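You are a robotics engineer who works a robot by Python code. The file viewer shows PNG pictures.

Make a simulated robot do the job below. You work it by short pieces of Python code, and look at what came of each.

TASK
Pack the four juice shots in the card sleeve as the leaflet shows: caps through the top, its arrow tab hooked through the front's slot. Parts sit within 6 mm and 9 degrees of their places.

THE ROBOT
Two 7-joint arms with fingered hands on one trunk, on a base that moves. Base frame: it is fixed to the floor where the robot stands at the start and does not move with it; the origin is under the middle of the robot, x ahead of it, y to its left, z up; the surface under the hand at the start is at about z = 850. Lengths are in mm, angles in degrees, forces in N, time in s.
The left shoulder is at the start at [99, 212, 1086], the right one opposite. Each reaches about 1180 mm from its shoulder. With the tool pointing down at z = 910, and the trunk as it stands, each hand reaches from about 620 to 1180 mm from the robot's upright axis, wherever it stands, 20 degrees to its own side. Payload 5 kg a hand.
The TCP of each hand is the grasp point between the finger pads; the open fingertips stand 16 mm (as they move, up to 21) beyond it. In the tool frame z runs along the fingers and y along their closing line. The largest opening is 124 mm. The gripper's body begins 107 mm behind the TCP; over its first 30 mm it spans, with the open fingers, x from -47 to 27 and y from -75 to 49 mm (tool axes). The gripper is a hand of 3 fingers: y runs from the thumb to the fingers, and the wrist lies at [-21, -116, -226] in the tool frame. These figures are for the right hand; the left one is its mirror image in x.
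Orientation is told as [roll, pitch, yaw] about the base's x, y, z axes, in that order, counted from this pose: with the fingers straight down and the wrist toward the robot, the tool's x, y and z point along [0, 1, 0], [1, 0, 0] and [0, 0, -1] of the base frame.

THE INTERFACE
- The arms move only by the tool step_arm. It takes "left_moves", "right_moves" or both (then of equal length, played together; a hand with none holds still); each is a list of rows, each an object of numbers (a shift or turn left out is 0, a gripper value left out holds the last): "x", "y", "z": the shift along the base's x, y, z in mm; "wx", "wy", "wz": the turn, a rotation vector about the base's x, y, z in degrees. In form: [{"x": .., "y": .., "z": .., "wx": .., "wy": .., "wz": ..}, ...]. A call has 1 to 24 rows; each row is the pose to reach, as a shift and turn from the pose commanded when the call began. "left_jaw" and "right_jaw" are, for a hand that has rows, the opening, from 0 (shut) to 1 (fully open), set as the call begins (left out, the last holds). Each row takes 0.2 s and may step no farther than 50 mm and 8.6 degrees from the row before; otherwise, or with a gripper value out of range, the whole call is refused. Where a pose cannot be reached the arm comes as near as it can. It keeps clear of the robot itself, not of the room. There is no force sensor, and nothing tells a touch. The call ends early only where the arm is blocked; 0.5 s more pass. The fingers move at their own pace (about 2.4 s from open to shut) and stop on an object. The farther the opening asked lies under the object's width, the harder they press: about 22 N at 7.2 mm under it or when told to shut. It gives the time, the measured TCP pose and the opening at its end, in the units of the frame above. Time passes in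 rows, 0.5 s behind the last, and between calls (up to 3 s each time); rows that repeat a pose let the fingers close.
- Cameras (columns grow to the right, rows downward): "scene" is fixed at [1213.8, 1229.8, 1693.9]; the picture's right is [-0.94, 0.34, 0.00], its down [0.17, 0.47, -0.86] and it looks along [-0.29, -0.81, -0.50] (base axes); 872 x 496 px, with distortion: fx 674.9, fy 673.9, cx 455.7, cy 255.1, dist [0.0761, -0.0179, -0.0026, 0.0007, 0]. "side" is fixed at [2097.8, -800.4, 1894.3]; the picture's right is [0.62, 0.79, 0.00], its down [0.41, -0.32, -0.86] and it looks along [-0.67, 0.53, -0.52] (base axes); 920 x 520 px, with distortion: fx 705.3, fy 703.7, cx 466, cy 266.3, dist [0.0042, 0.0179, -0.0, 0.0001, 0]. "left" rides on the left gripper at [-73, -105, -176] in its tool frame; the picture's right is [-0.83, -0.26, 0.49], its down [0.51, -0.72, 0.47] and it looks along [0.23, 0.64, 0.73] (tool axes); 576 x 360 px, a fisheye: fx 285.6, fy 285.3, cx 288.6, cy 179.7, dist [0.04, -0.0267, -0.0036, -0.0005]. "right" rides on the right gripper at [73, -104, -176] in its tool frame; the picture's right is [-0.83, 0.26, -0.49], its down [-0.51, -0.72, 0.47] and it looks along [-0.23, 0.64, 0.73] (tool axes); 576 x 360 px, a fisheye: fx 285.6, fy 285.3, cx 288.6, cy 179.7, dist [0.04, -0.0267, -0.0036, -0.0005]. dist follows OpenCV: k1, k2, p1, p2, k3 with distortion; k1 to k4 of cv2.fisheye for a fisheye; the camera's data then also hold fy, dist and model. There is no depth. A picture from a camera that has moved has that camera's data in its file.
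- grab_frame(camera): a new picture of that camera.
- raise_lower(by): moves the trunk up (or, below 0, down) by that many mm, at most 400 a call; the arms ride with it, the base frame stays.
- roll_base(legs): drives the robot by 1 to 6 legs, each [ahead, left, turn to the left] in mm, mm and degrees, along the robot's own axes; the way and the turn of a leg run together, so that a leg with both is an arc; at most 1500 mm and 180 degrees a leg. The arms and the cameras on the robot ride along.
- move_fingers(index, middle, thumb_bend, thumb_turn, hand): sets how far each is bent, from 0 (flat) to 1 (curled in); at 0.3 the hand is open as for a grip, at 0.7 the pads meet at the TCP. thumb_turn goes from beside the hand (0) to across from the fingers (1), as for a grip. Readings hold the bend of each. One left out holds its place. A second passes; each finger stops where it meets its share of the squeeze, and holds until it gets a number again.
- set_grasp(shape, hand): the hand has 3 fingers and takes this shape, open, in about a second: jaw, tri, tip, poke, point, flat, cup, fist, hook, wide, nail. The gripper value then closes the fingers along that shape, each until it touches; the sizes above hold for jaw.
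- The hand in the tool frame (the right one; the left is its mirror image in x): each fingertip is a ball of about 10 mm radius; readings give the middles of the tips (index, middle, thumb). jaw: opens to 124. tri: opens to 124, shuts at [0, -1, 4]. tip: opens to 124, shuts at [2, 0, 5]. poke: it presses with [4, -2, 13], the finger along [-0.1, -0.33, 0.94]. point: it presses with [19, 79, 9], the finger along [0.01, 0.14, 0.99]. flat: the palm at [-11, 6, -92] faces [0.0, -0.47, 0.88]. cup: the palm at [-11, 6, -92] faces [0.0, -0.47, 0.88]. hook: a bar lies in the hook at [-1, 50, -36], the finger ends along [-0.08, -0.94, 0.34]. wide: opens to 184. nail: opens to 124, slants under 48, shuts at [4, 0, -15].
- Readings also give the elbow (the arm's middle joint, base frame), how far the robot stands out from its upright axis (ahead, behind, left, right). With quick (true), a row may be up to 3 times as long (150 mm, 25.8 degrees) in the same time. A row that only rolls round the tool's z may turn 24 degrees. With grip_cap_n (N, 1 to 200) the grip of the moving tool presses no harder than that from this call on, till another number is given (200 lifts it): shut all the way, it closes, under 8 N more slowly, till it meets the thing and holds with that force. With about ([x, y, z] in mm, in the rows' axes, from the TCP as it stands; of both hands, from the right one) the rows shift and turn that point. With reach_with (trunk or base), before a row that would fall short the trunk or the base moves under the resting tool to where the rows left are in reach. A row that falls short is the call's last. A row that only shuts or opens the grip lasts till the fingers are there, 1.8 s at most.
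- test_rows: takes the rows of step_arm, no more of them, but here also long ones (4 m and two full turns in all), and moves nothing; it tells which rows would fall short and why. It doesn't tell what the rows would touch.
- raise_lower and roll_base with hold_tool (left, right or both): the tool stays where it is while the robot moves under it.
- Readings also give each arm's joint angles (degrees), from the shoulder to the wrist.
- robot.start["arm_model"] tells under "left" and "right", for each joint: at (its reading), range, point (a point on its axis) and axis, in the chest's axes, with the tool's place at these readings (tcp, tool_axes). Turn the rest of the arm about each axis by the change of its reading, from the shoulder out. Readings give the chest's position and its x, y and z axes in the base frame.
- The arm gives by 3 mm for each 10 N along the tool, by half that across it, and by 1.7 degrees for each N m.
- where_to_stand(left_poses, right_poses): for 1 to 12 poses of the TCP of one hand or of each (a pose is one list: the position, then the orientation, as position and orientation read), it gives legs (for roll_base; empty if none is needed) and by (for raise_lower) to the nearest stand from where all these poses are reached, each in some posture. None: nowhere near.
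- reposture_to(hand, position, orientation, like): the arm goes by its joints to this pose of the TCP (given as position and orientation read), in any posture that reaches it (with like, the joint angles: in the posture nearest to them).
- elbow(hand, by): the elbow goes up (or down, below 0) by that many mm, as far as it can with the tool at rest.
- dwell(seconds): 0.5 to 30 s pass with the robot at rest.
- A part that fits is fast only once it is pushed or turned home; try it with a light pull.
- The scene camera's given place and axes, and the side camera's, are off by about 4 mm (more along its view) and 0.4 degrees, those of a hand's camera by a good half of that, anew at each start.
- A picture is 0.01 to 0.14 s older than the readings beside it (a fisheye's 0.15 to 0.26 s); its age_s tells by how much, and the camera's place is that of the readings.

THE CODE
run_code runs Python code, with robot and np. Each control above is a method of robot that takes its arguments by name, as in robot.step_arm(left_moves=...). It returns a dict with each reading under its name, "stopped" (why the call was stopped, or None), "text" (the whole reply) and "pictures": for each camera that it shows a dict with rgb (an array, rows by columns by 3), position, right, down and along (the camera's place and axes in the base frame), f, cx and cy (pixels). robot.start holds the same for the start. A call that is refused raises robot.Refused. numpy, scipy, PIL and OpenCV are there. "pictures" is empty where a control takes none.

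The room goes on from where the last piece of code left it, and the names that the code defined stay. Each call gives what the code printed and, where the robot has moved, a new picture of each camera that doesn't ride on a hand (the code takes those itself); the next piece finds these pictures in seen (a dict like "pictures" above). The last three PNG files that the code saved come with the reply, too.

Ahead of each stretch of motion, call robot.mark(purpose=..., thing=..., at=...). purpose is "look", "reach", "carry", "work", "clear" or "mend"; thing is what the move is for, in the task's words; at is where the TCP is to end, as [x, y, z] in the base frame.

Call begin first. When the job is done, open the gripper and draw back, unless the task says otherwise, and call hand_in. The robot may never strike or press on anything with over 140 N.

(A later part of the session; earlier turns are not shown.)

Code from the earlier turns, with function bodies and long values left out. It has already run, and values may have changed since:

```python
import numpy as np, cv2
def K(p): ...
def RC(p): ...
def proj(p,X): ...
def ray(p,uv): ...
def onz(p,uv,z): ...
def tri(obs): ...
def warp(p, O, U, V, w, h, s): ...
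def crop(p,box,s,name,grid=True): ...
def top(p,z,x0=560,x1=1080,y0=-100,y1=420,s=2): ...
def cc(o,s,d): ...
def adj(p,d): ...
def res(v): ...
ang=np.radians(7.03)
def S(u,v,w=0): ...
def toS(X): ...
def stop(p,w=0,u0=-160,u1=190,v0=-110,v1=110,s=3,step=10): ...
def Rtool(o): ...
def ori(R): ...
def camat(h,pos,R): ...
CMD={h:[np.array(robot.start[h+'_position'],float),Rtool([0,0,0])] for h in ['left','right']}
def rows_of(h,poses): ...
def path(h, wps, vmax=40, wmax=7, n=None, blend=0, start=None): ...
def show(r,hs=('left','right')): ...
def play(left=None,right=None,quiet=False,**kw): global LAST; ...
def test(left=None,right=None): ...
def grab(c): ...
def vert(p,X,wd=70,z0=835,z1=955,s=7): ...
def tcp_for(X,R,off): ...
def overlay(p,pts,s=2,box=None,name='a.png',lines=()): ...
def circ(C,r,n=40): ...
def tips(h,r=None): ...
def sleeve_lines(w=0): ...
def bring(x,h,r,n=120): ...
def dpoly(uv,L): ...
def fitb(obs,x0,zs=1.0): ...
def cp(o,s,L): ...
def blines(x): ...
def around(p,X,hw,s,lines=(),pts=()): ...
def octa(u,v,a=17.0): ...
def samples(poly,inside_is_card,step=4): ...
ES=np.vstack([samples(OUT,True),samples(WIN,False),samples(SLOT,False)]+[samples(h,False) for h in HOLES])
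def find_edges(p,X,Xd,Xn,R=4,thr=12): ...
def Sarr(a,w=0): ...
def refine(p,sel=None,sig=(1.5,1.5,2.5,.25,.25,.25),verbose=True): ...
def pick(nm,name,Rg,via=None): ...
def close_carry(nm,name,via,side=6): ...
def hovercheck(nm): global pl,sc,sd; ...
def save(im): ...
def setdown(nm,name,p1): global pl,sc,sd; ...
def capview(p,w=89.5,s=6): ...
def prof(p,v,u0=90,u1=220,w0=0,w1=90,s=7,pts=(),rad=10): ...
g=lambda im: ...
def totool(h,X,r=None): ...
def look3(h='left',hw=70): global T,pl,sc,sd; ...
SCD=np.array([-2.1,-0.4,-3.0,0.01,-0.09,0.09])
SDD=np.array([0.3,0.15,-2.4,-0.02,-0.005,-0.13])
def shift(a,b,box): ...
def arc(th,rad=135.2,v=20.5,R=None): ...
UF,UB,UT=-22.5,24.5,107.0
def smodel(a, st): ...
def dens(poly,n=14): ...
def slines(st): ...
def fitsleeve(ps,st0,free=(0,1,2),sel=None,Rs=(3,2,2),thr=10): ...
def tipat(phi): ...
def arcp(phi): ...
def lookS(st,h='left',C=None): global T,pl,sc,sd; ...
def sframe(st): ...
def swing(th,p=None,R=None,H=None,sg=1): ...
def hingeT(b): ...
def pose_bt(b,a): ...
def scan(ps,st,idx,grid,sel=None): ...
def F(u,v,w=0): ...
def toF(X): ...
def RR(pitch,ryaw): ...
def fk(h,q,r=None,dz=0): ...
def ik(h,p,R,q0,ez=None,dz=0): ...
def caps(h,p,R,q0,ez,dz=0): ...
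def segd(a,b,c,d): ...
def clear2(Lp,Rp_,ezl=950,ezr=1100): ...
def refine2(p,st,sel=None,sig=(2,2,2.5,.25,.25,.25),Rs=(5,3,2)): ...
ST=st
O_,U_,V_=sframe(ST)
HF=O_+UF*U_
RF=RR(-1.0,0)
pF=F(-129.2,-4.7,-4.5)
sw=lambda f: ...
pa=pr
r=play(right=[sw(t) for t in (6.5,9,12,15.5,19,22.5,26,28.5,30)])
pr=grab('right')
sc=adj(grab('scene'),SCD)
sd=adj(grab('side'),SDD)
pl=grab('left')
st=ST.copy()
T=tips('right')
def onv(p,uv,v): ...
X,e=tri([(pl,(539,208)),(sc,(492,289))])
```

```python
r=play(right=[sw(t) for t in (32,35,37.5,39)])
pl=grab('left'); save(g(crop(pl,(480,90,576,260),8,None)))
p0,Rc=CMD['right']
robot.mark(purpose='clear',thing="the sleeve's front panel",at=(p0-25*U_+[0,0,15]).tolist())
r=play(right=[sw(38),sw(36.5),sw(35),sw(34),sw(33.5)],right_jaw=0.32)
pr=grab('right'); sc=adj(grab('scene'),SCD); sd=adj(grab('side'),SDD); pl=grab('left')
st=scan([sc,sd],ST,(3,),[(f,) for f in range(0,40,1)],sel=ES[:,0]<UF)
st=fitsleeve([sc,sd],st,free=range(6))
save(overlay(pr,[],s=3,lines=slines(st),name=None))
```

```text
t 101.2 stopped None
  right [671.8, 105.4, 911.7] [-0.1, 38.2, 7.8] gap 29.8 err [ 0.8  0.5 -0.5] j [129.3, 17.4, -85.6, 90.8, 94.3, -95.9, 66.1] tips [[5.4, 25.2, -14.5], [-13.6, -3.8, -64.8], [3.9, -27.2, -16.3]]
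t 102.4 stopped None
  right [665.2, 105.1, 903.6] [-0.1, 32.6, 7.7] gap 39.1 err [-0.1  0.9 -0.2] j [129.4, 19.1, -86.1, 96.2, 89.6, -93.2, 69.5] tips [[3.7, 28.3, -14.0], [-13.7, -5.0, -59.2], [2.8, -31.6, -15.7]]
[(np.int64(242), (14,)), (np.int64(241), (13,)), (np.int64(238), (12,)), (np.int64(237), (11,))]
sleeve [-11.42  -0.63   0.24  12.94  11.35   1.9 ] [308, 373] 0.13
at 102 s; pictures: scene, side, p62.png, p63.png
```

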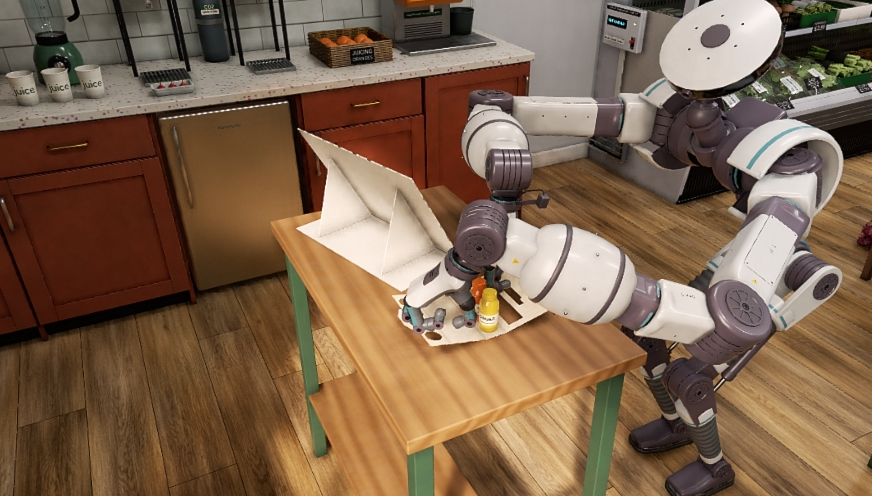

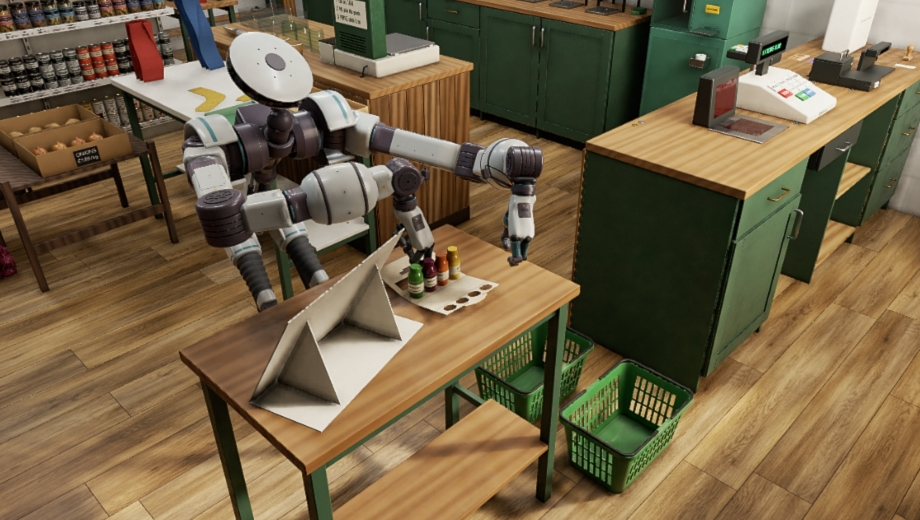

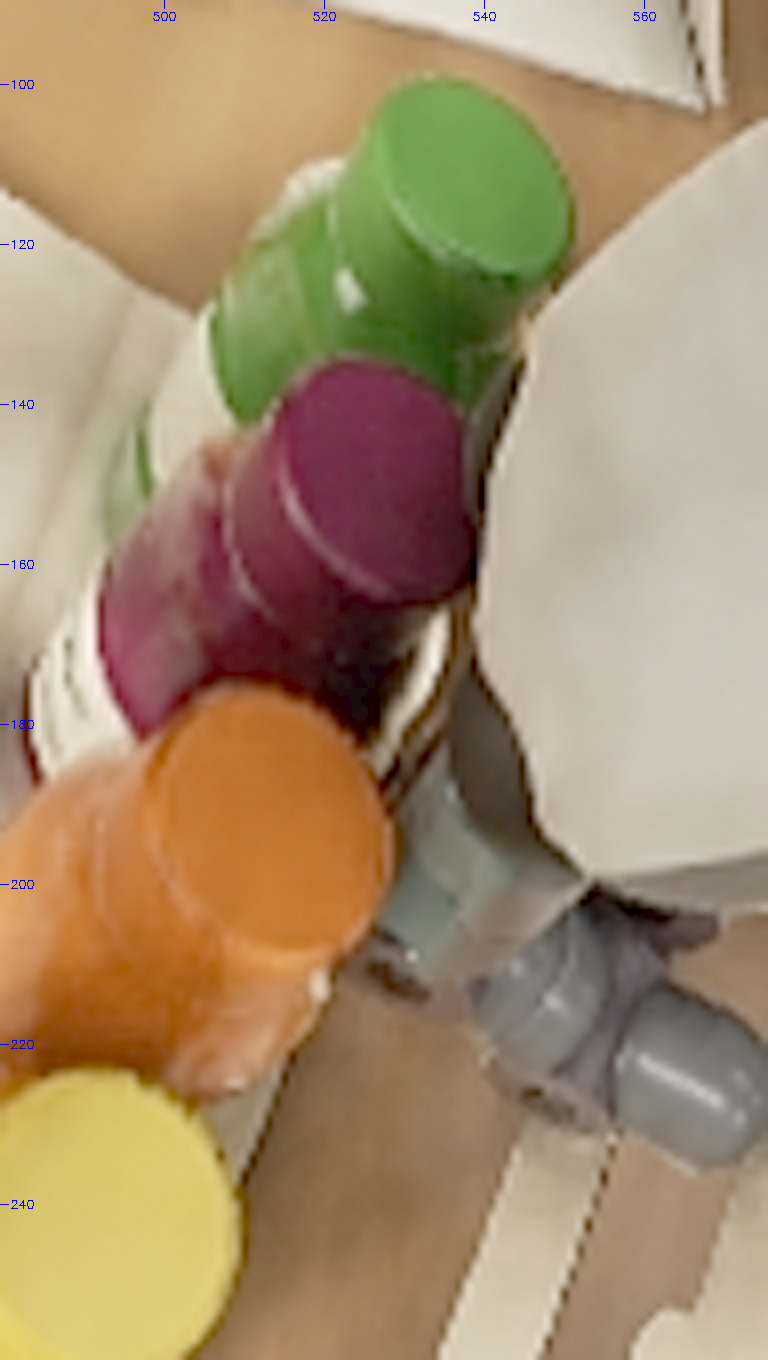

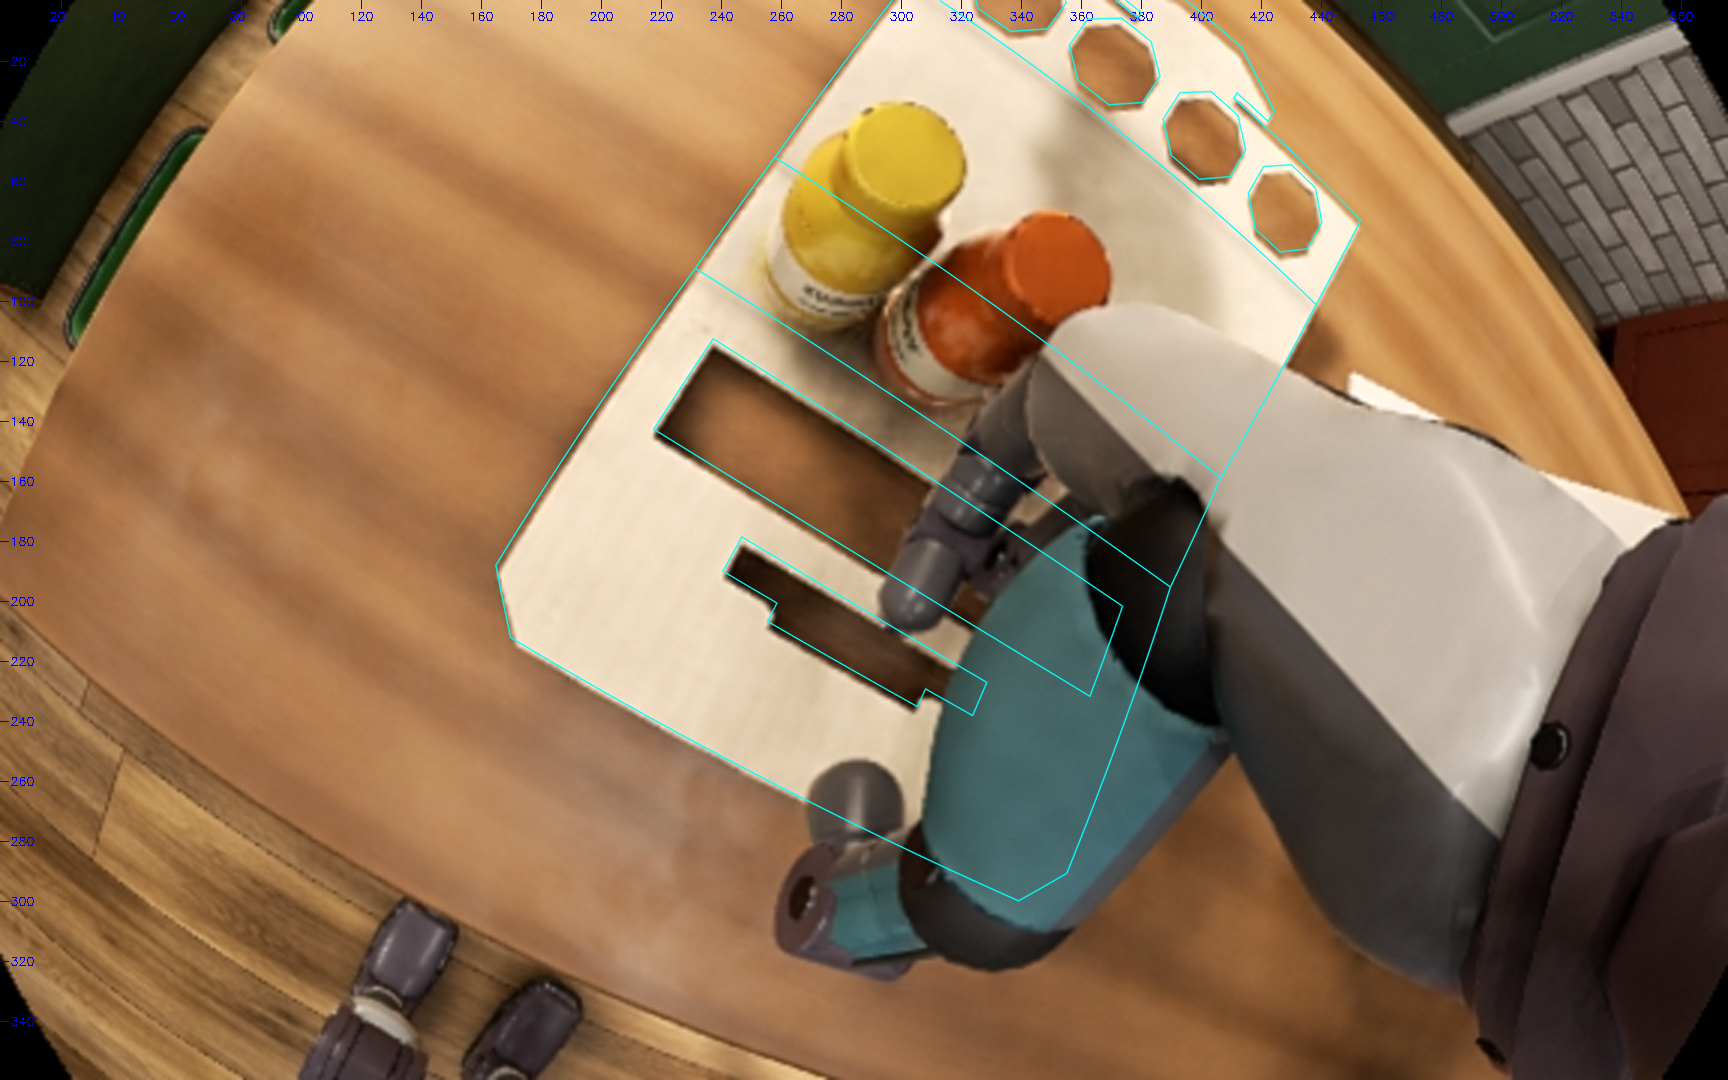

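```python
ST=st.copy(); O_,U_,V_=sframe(ST); HB=O_+UB*U_; HF=O_+UF*U_; YAW=np.degrees(ang)+ST[2]
IDX=np.array([-1.5,65,3.5]); THB=np.array([1,-71.6,2.5])
e_=lambda a: np.array([np.cos(np.radians(a)),np.sin(np.radians(a))])
def Lpose(c,pitch,v=92): R=RR(pitch,-32); return (tcp_for(F(c[0],v,c[1]),R,IDX),R)
def Rpose(c,pitch=-45,v=15): R=RR(pitch,15); return (tcp_for(F(c[0],v,c[1]),R,THB),R)
def ball(b,t,d,r=10.2): return np.array([UB,0])+82.5*e_(b)+d*e_(b+t)+r*e_(b+t-90)
plan=[(30,9,42,30),(50,19,38,21),(68,32,34,10),(80,46,31,0),(87,62,28,-8),(91,76,26,-14),(90.5,101,24,-17)]
fr=lambda f,rad=116: np.array([UF,0])+rad*e_(180-f)+11.5*e_(270-f)
for b,t,d,pt in plan: print(ball(b,t,d).round(1),clear2(Lpose(ball(b,t,d),pt),Rpose((-154,24)),ezr=1000))
for f in (20,45,70,90): print(f,fr(f).round(1),clear2(Lpose(ball(90.5,101,24),-17),Rpose(fr(f)),ezr=1030))
lp=path('left',[Lpose((168,19),30)],n=14)
rp=path('right',[(F(-138,4,92),RR(0,6)),Rpose((-166,24))],n=14,blend=1.5)
print(test(left=lp,right=rp))
LL=[lp[-1]]*2+[Lpose(ball(b,t,d),pt) for b,t,d,pt in plan]; RRr=[rp[6],rp[-1]]+[Rpose((-154,24))]*len(plan)
print(test(left=LL+[LL[-1]]*4,right=RRr+[Rpose(fr(f)) for f in (20,45,70,92)]))
```

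```text
[135.   59.8] ([(159, 'fore2', 'palm'), (183, 'fore1', 'palm')], [103.0, 29.0, -28.0, 70.0, 64.0, -113.0, 5.0], np.float64(0.0), [115.0, 23.0, -92.0, 131.0, -3.0, -92.0, 78.0], np.float64(0.0))
[100.7  95. ] ([(171, 'fore2', 'palm'), (184, 'cam', 'palm')], [101.0, 36.0, -32.0, 86.0, 70.0, -108.0, 12.0], np.float64(0.0), [115.0, 23.0, -92.0, 131.0, -3.0, -92.0, 78.0], np.float64(0.0))
[ 59.5 111.7] ([(136, 'cam', 'palm'), (160, 'palm', 'palm')], [98.0, 45.0, -34.0, 102.0, 71.0, -99.0, 17.0], np.float64(0.0), [115.0, 23.0, -92.0, 131.0, -3.0, -92.0, 78.0], np.float64(0.0))
[ 28.9 112.3] ([(100, 'cam', 'palm'), (117, 'palm', 'palm')], [94.0, 52.0, -35.0, 114.0, 68.0, -89.0, 21.0], np.float64(0.0), [115.0, 23.0, -92.0, 131.0, -3.0, -92.0, 78.0], np.float64(0.0))
[ 10.1 105.6] ([(81, 'cam', 'palm'), (88, 'palm', 'palm')], [90.0, 58.0, -35.0, 123.0, 62.0, -81.0, 24.0], np.float64(0.0), [115.0, 23.0, -92.0, 131.0, -3.0, -92.0, 78.0], np.float64(0.0))
[ 0.  98.3] ([(71, 'palm', 'palm'), (73, 'cam', 'palm')], [86.0, 61.0, -36.0, 127.0, 56.0, -75.0, 26.0], np.float64(0.0), [115.0, 23.0, -92.0, 131.0, -3.0, -92.0, 78.0], np.float64(0.0))
[-1.8 87.7] ([(64, 'palm', 'palm'), (65, 'cam', 'palm')], [84.0, 63.0, -37.0, 129.0, 52.0, -71.0, 28.0], np.float64(0.0), [115.0, 23.0, -92.0, 131.0, -3.0, -92.0, 78.0], np.float64(0.0))
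20 [-135.4   28.9] ([(53, 'palm', 'palm'), (70, 'cam', 'palm')], [84.0, 63.0, -37.0, 129.0, 52.0, -71.0, 28.0], np.float64(0.0), [119.0, 23.0, -94.0, 129.0, -1.0, -90.0, 81.0], np.float64(0.0))
45 [-112.7   73.9] ([(34, 'cam', 'cam'), (48, 'palm', 'palm')], [84.0, 63.0, -37.0, 129.0, 52.0, -71.0, 28.0], np.float64(0.0), [118.0, 23.0, -87.0, 127.0, 3.0, -88.0, 75.0], np.float64(0.0))
70 [-73.  105.1] ([(3, 'cam', 'cam'), (50, 'palm', 'palm')], [84.0, 63.0, -37.0, 129.0, 52.0, -71.0, 28.0], np.float64(0.0), [118.0, 23.0, -82.0, 122.0, 6.0, -83.0, 70.0], np.float64(0.0))
90 [-34. 116.] ([(10, 'cam', 'cam'), (50, 'cam', 'wrist')], [84.0, 63.0, -37.0, 129.0, 52.0, -71.0, 28.0], np.float64(0.0), [118.0, 22.0, -80.0, 117.0, 7.0, -79.0, 68.0], np.float64(0.0))
every row is in reach
left fingertips at the last pose, as now bent (base frame): [[910.0, 252.0, 902.0], [913.0, 282.0, 947.0], [869.0, 277.0, 925.0]]
right fingertips at the last pose, as now bent (base frame): [[663.0, 153.0, 953.0], [616.0, 122.0, 965.0], [624.0, 132.0, 914.0]]
every row is in reach
left fingertips at the last pose, as now bent (base frame): [[724.0, 228.0, 945.0], [692.0, 254.0, 980.0], [678.0, 252.0, 933.0]]
right fingertips at the last pose, as now bent (base frame): [[798.0, 171.0, 1045.0], [751.0, 139.0, 1058.0], [758.0, 149.0, 1006.0]]
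at 102 s; pictures: scene, side
```

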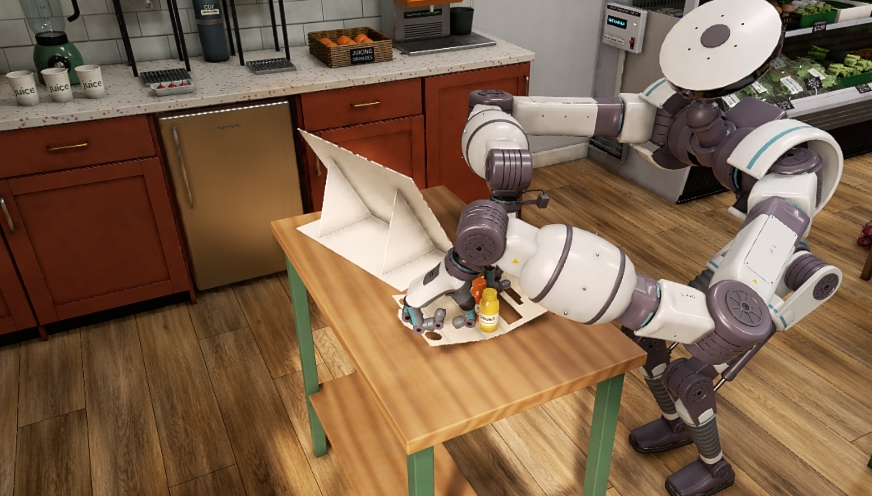

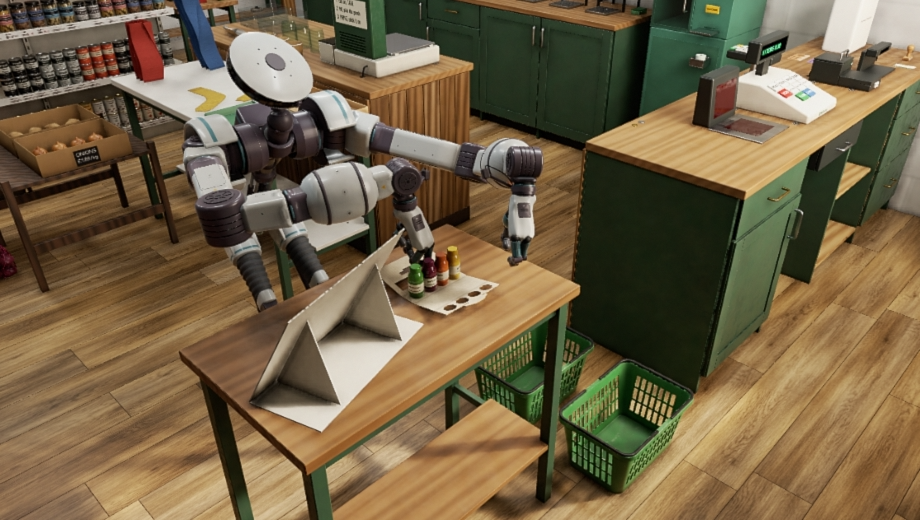

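```python
def Lpose(c,pitch,v=92): R=RR(pitch,-38); return (tcp_for(F(c[0],v,c[1]),R,IDX),R)
def Rpose(c,pitch=-45,v=-5): R=RR(pitch,17); return (tcp_for(F(c[0],v,c[1]),R,THB),R)
print([clear2(Lpose(ball(90.5,101,24),-17),Rpose(fr(f)),ezr=1030)[0][0] for f in (45,60,70,80,90)])
lp=path('left',[Lpose((176,60),24),Lpose((168,20),30)],n=15,blend=1)
rp=path('right',[(F(-140,-2,92),RR(0,6)),Rpose((-166,25))],n=15,blend=1.5)
t=test(left=lp,right=rp); print(t); assert t.startswith('every')
robot.mark(purpose='reach',thing="the sleeve's top and front edges",at=lp[-1][0].tolist())
r=play(left=lp,right=rp,left_jaw=0.9,right_jaw=1.0); print(r['left_elbow'],r['right_elbow'])
def allpics():
    global pl,pr,sc,sd,TL,TR
    pl=grab('left'); pr=grab('right'); sc=adj(grab('scene'),SCD); sd=adj(grab('side'),SDD); TL=tips('left'); TR=tips('right')
    print('L idx',toF(TL[0]).round(1),'R thumb',toF(TR[2]).round(1))
allpics(); L=slines(ST)
save(np.hstack([g(around(pl,TL[0],60,8,L,TL)),g(around(sc,TL[0],30,16,L,TL))]))
save(np.hstack([g(around(pr,TR[2],60,8,L,TR)),g(around(sd,TL[0],30,16,L,TL))]))
save(overlay(pr,TR,s=3,lines=L,name=None))
```

```text
[(64, 'palm', 'palm'), (50, 'cam', 'cam'), (44, 'cam', 'cam'), (42, 'cam', 'cam'), (45, 'cam', 'cam')]
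every row is in reach
left fingertips at the last pose, as now bent (base frame): [[911.0, 255.0, 902.0], [917.0, 287.0, 945.0], [873.0, 285.0, 923.0]]
right fingertips at the last pose, as now bent (base frame): [[665.0, 137.0, 953.0], [618.0, 105.0, 966.0], [625.0, 113.0, 914.0]]
t 105.9 stopped None
  left [885.6, 272.1, 898.7] [-19.4, 23.0, -34.7] gap 112.7 err [0.  0.8 1.5] j [112.1, 34.3, -52.2, 59.5, 83.2, -97.9, -3.4] tips [[0.1, 65.7, 5.1], [12.1, -3.6, -57.2], [0.2, -66.8, 4.2]]
  right [658.1, 124.3, 923.7] [-16.3, -42.4, 30.5] gap 114.8 err [ 0.9  1.3 -0.7] j [132.6, 23.4, -107.5, 134.3, 3.5, -90.9, 93.2] tips [[-0.6, 71.1, 2.8], [-12.7, -4.2, -57.2], [0.0, -72.1, 1.6]]
[503.2, 457.6, 1010.5] [548.4, -370.9, 1125.4]
L idx [168.8  93.6  19.6] R thumb [-165.8   -4.8   24.9]
at 106 s; pictures: scene, side, p64.png, p65.png, p66.png
```

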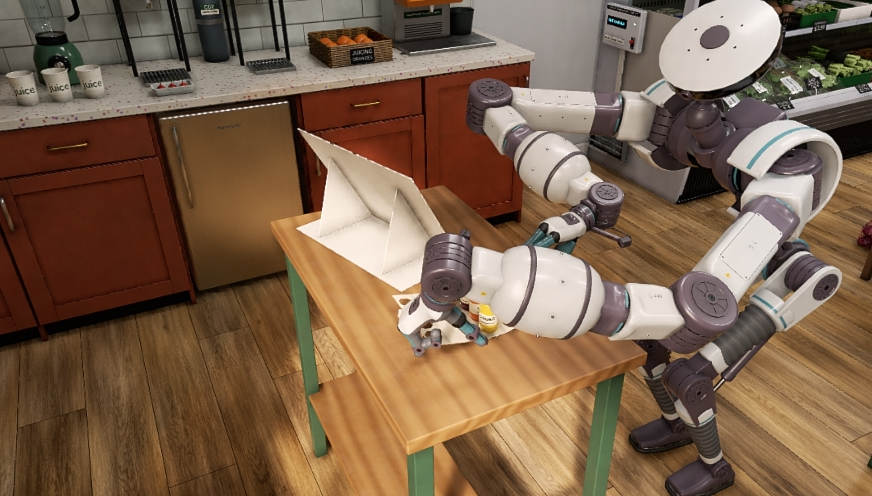

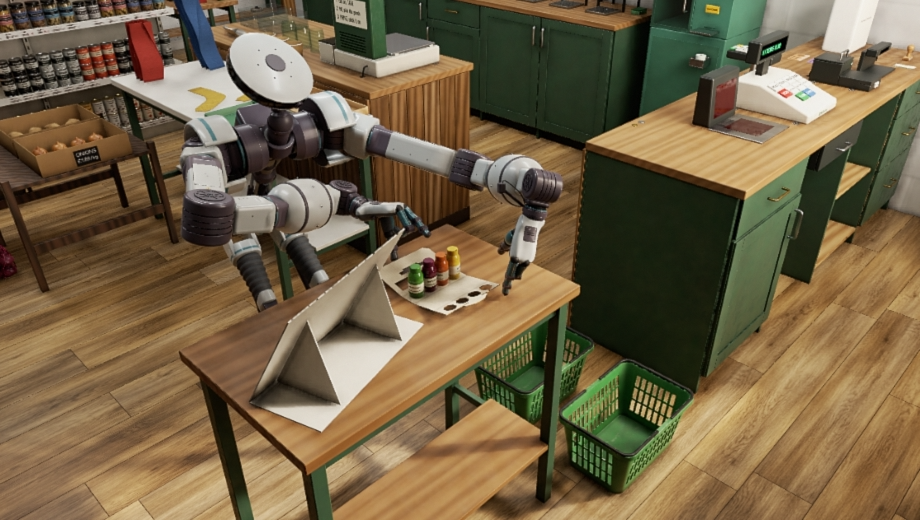

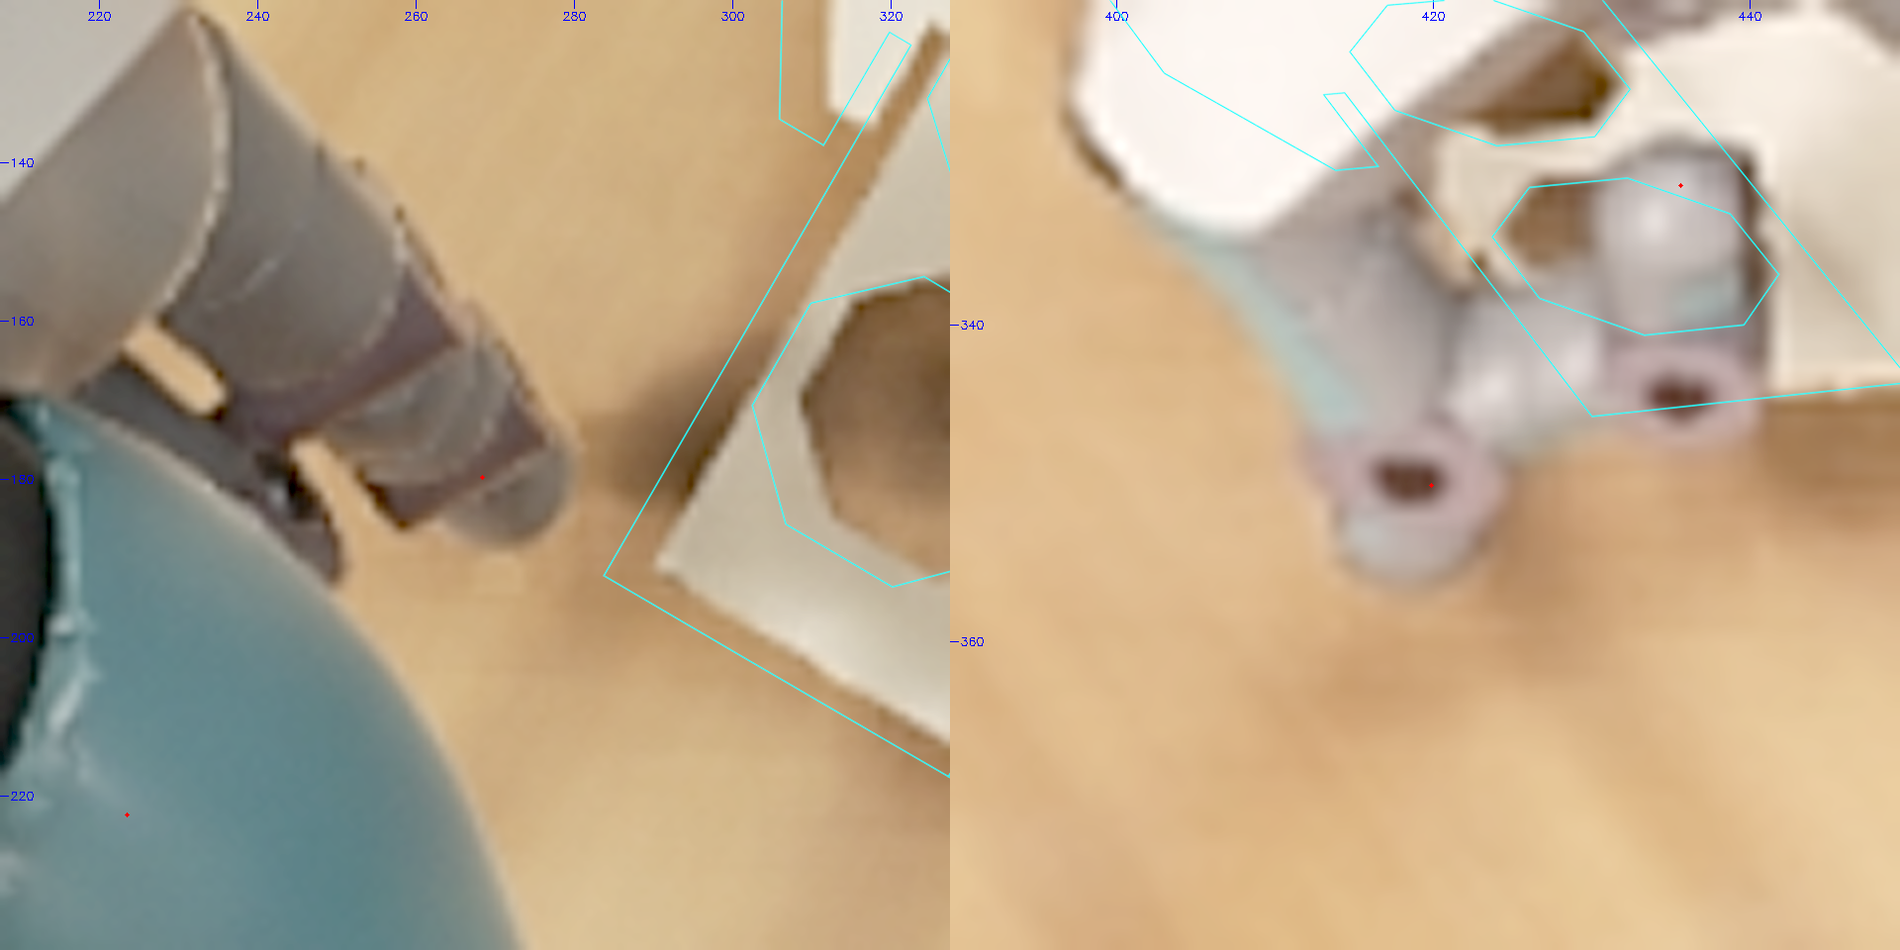

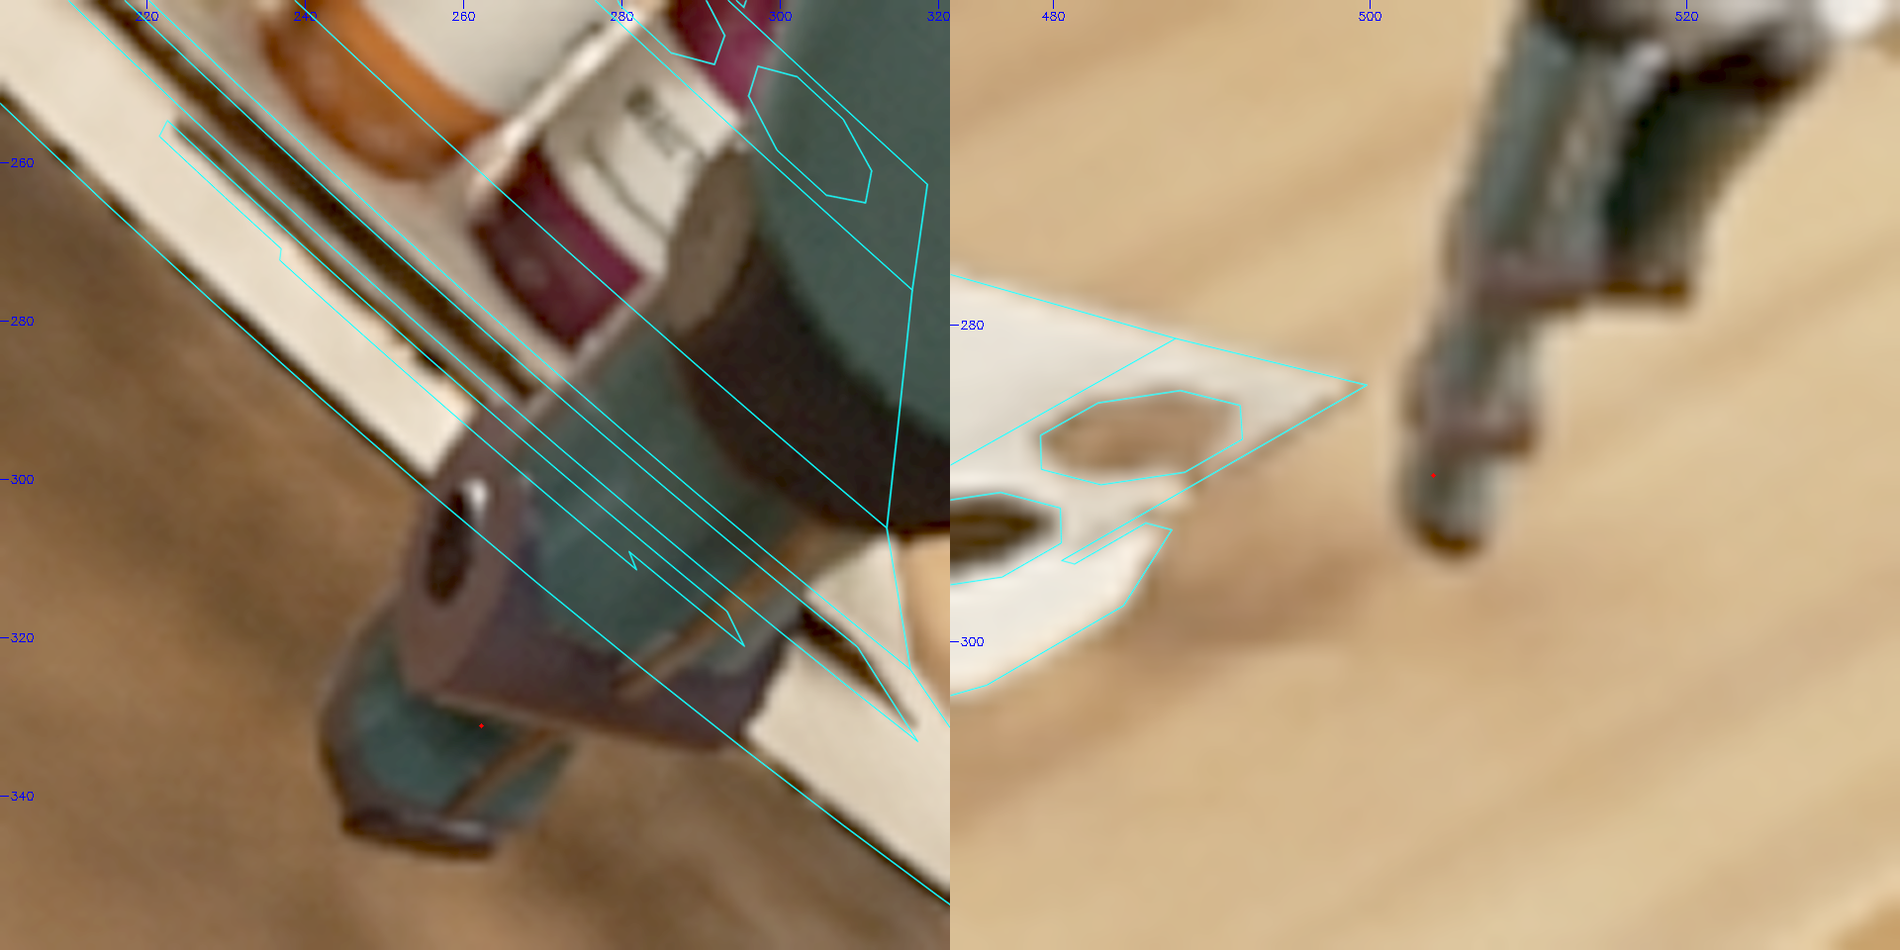

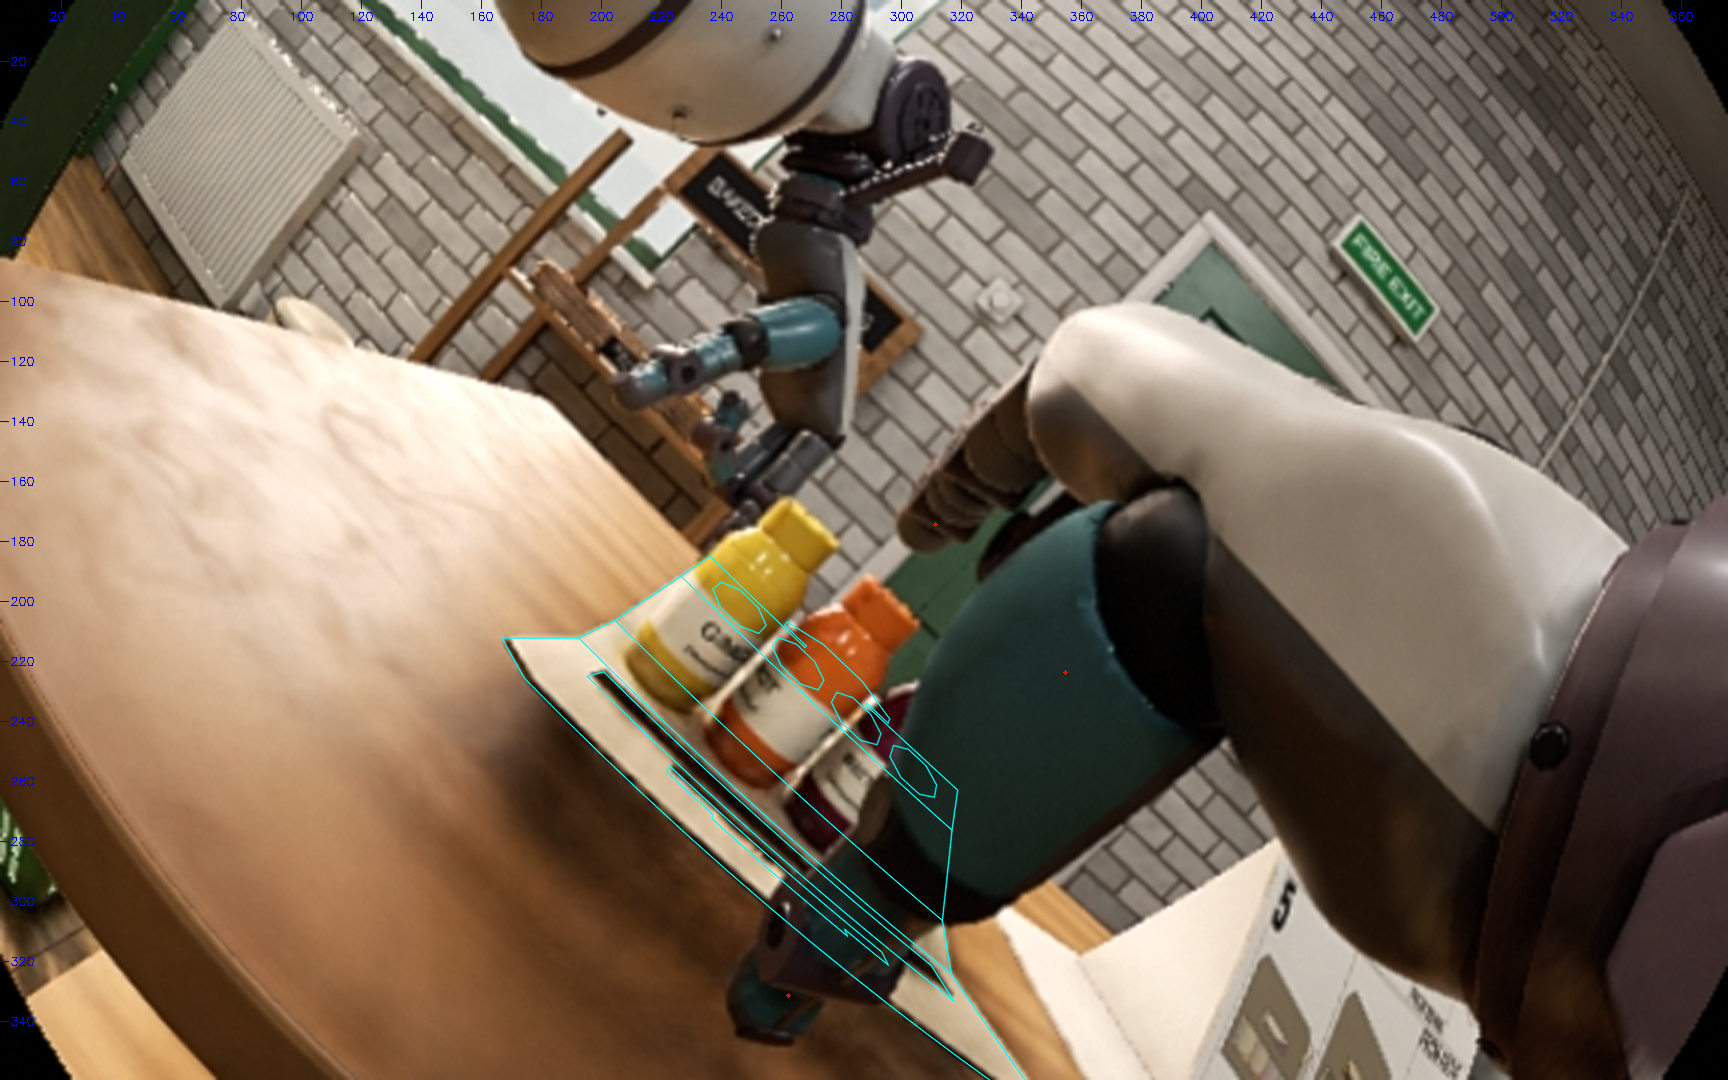

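```python
import inspect
print(ST, plan)
allpics()
print(tips('left'), tips('right'))
from PIL import Image
def up(a,k): return np.array(Image.fromarray(a).resize((int(a.shape[1]*k),int(a.shape[0]*k)),Image.LANCZOS))
save(np.hstack([up(pl['rgb'],1.6),up(pr['rgb'],1.6)]))
save(up(sc['rgb'],2)); save(up(sd['rgb'],2))
```

```text
[-11.42  -0.63   0.24  12.94  11.35   1.9 ] [(30, 9, 42, 30), (50, 19, 38, 21), (68, 32, 34, 10), (80, 46, 31, 0), (87, 62, 28, -8), (91, 76, 26, -14), (90.5, 101, 24, -17)]
L idx [168.8  93.6  19.6] R thumb [-165.8   -4.8   24.9]
[[932.85 237.43 868.57]
 [916.23 287.88 946.07]
 [833.07 307.01 921.09]] [[705.49 150.64 969.78]
 [619.5  106.05 964.04]
 [613.34  97.42 873.95]]
at 108 s; pictures: p67.png, p68.png, p69.png
```

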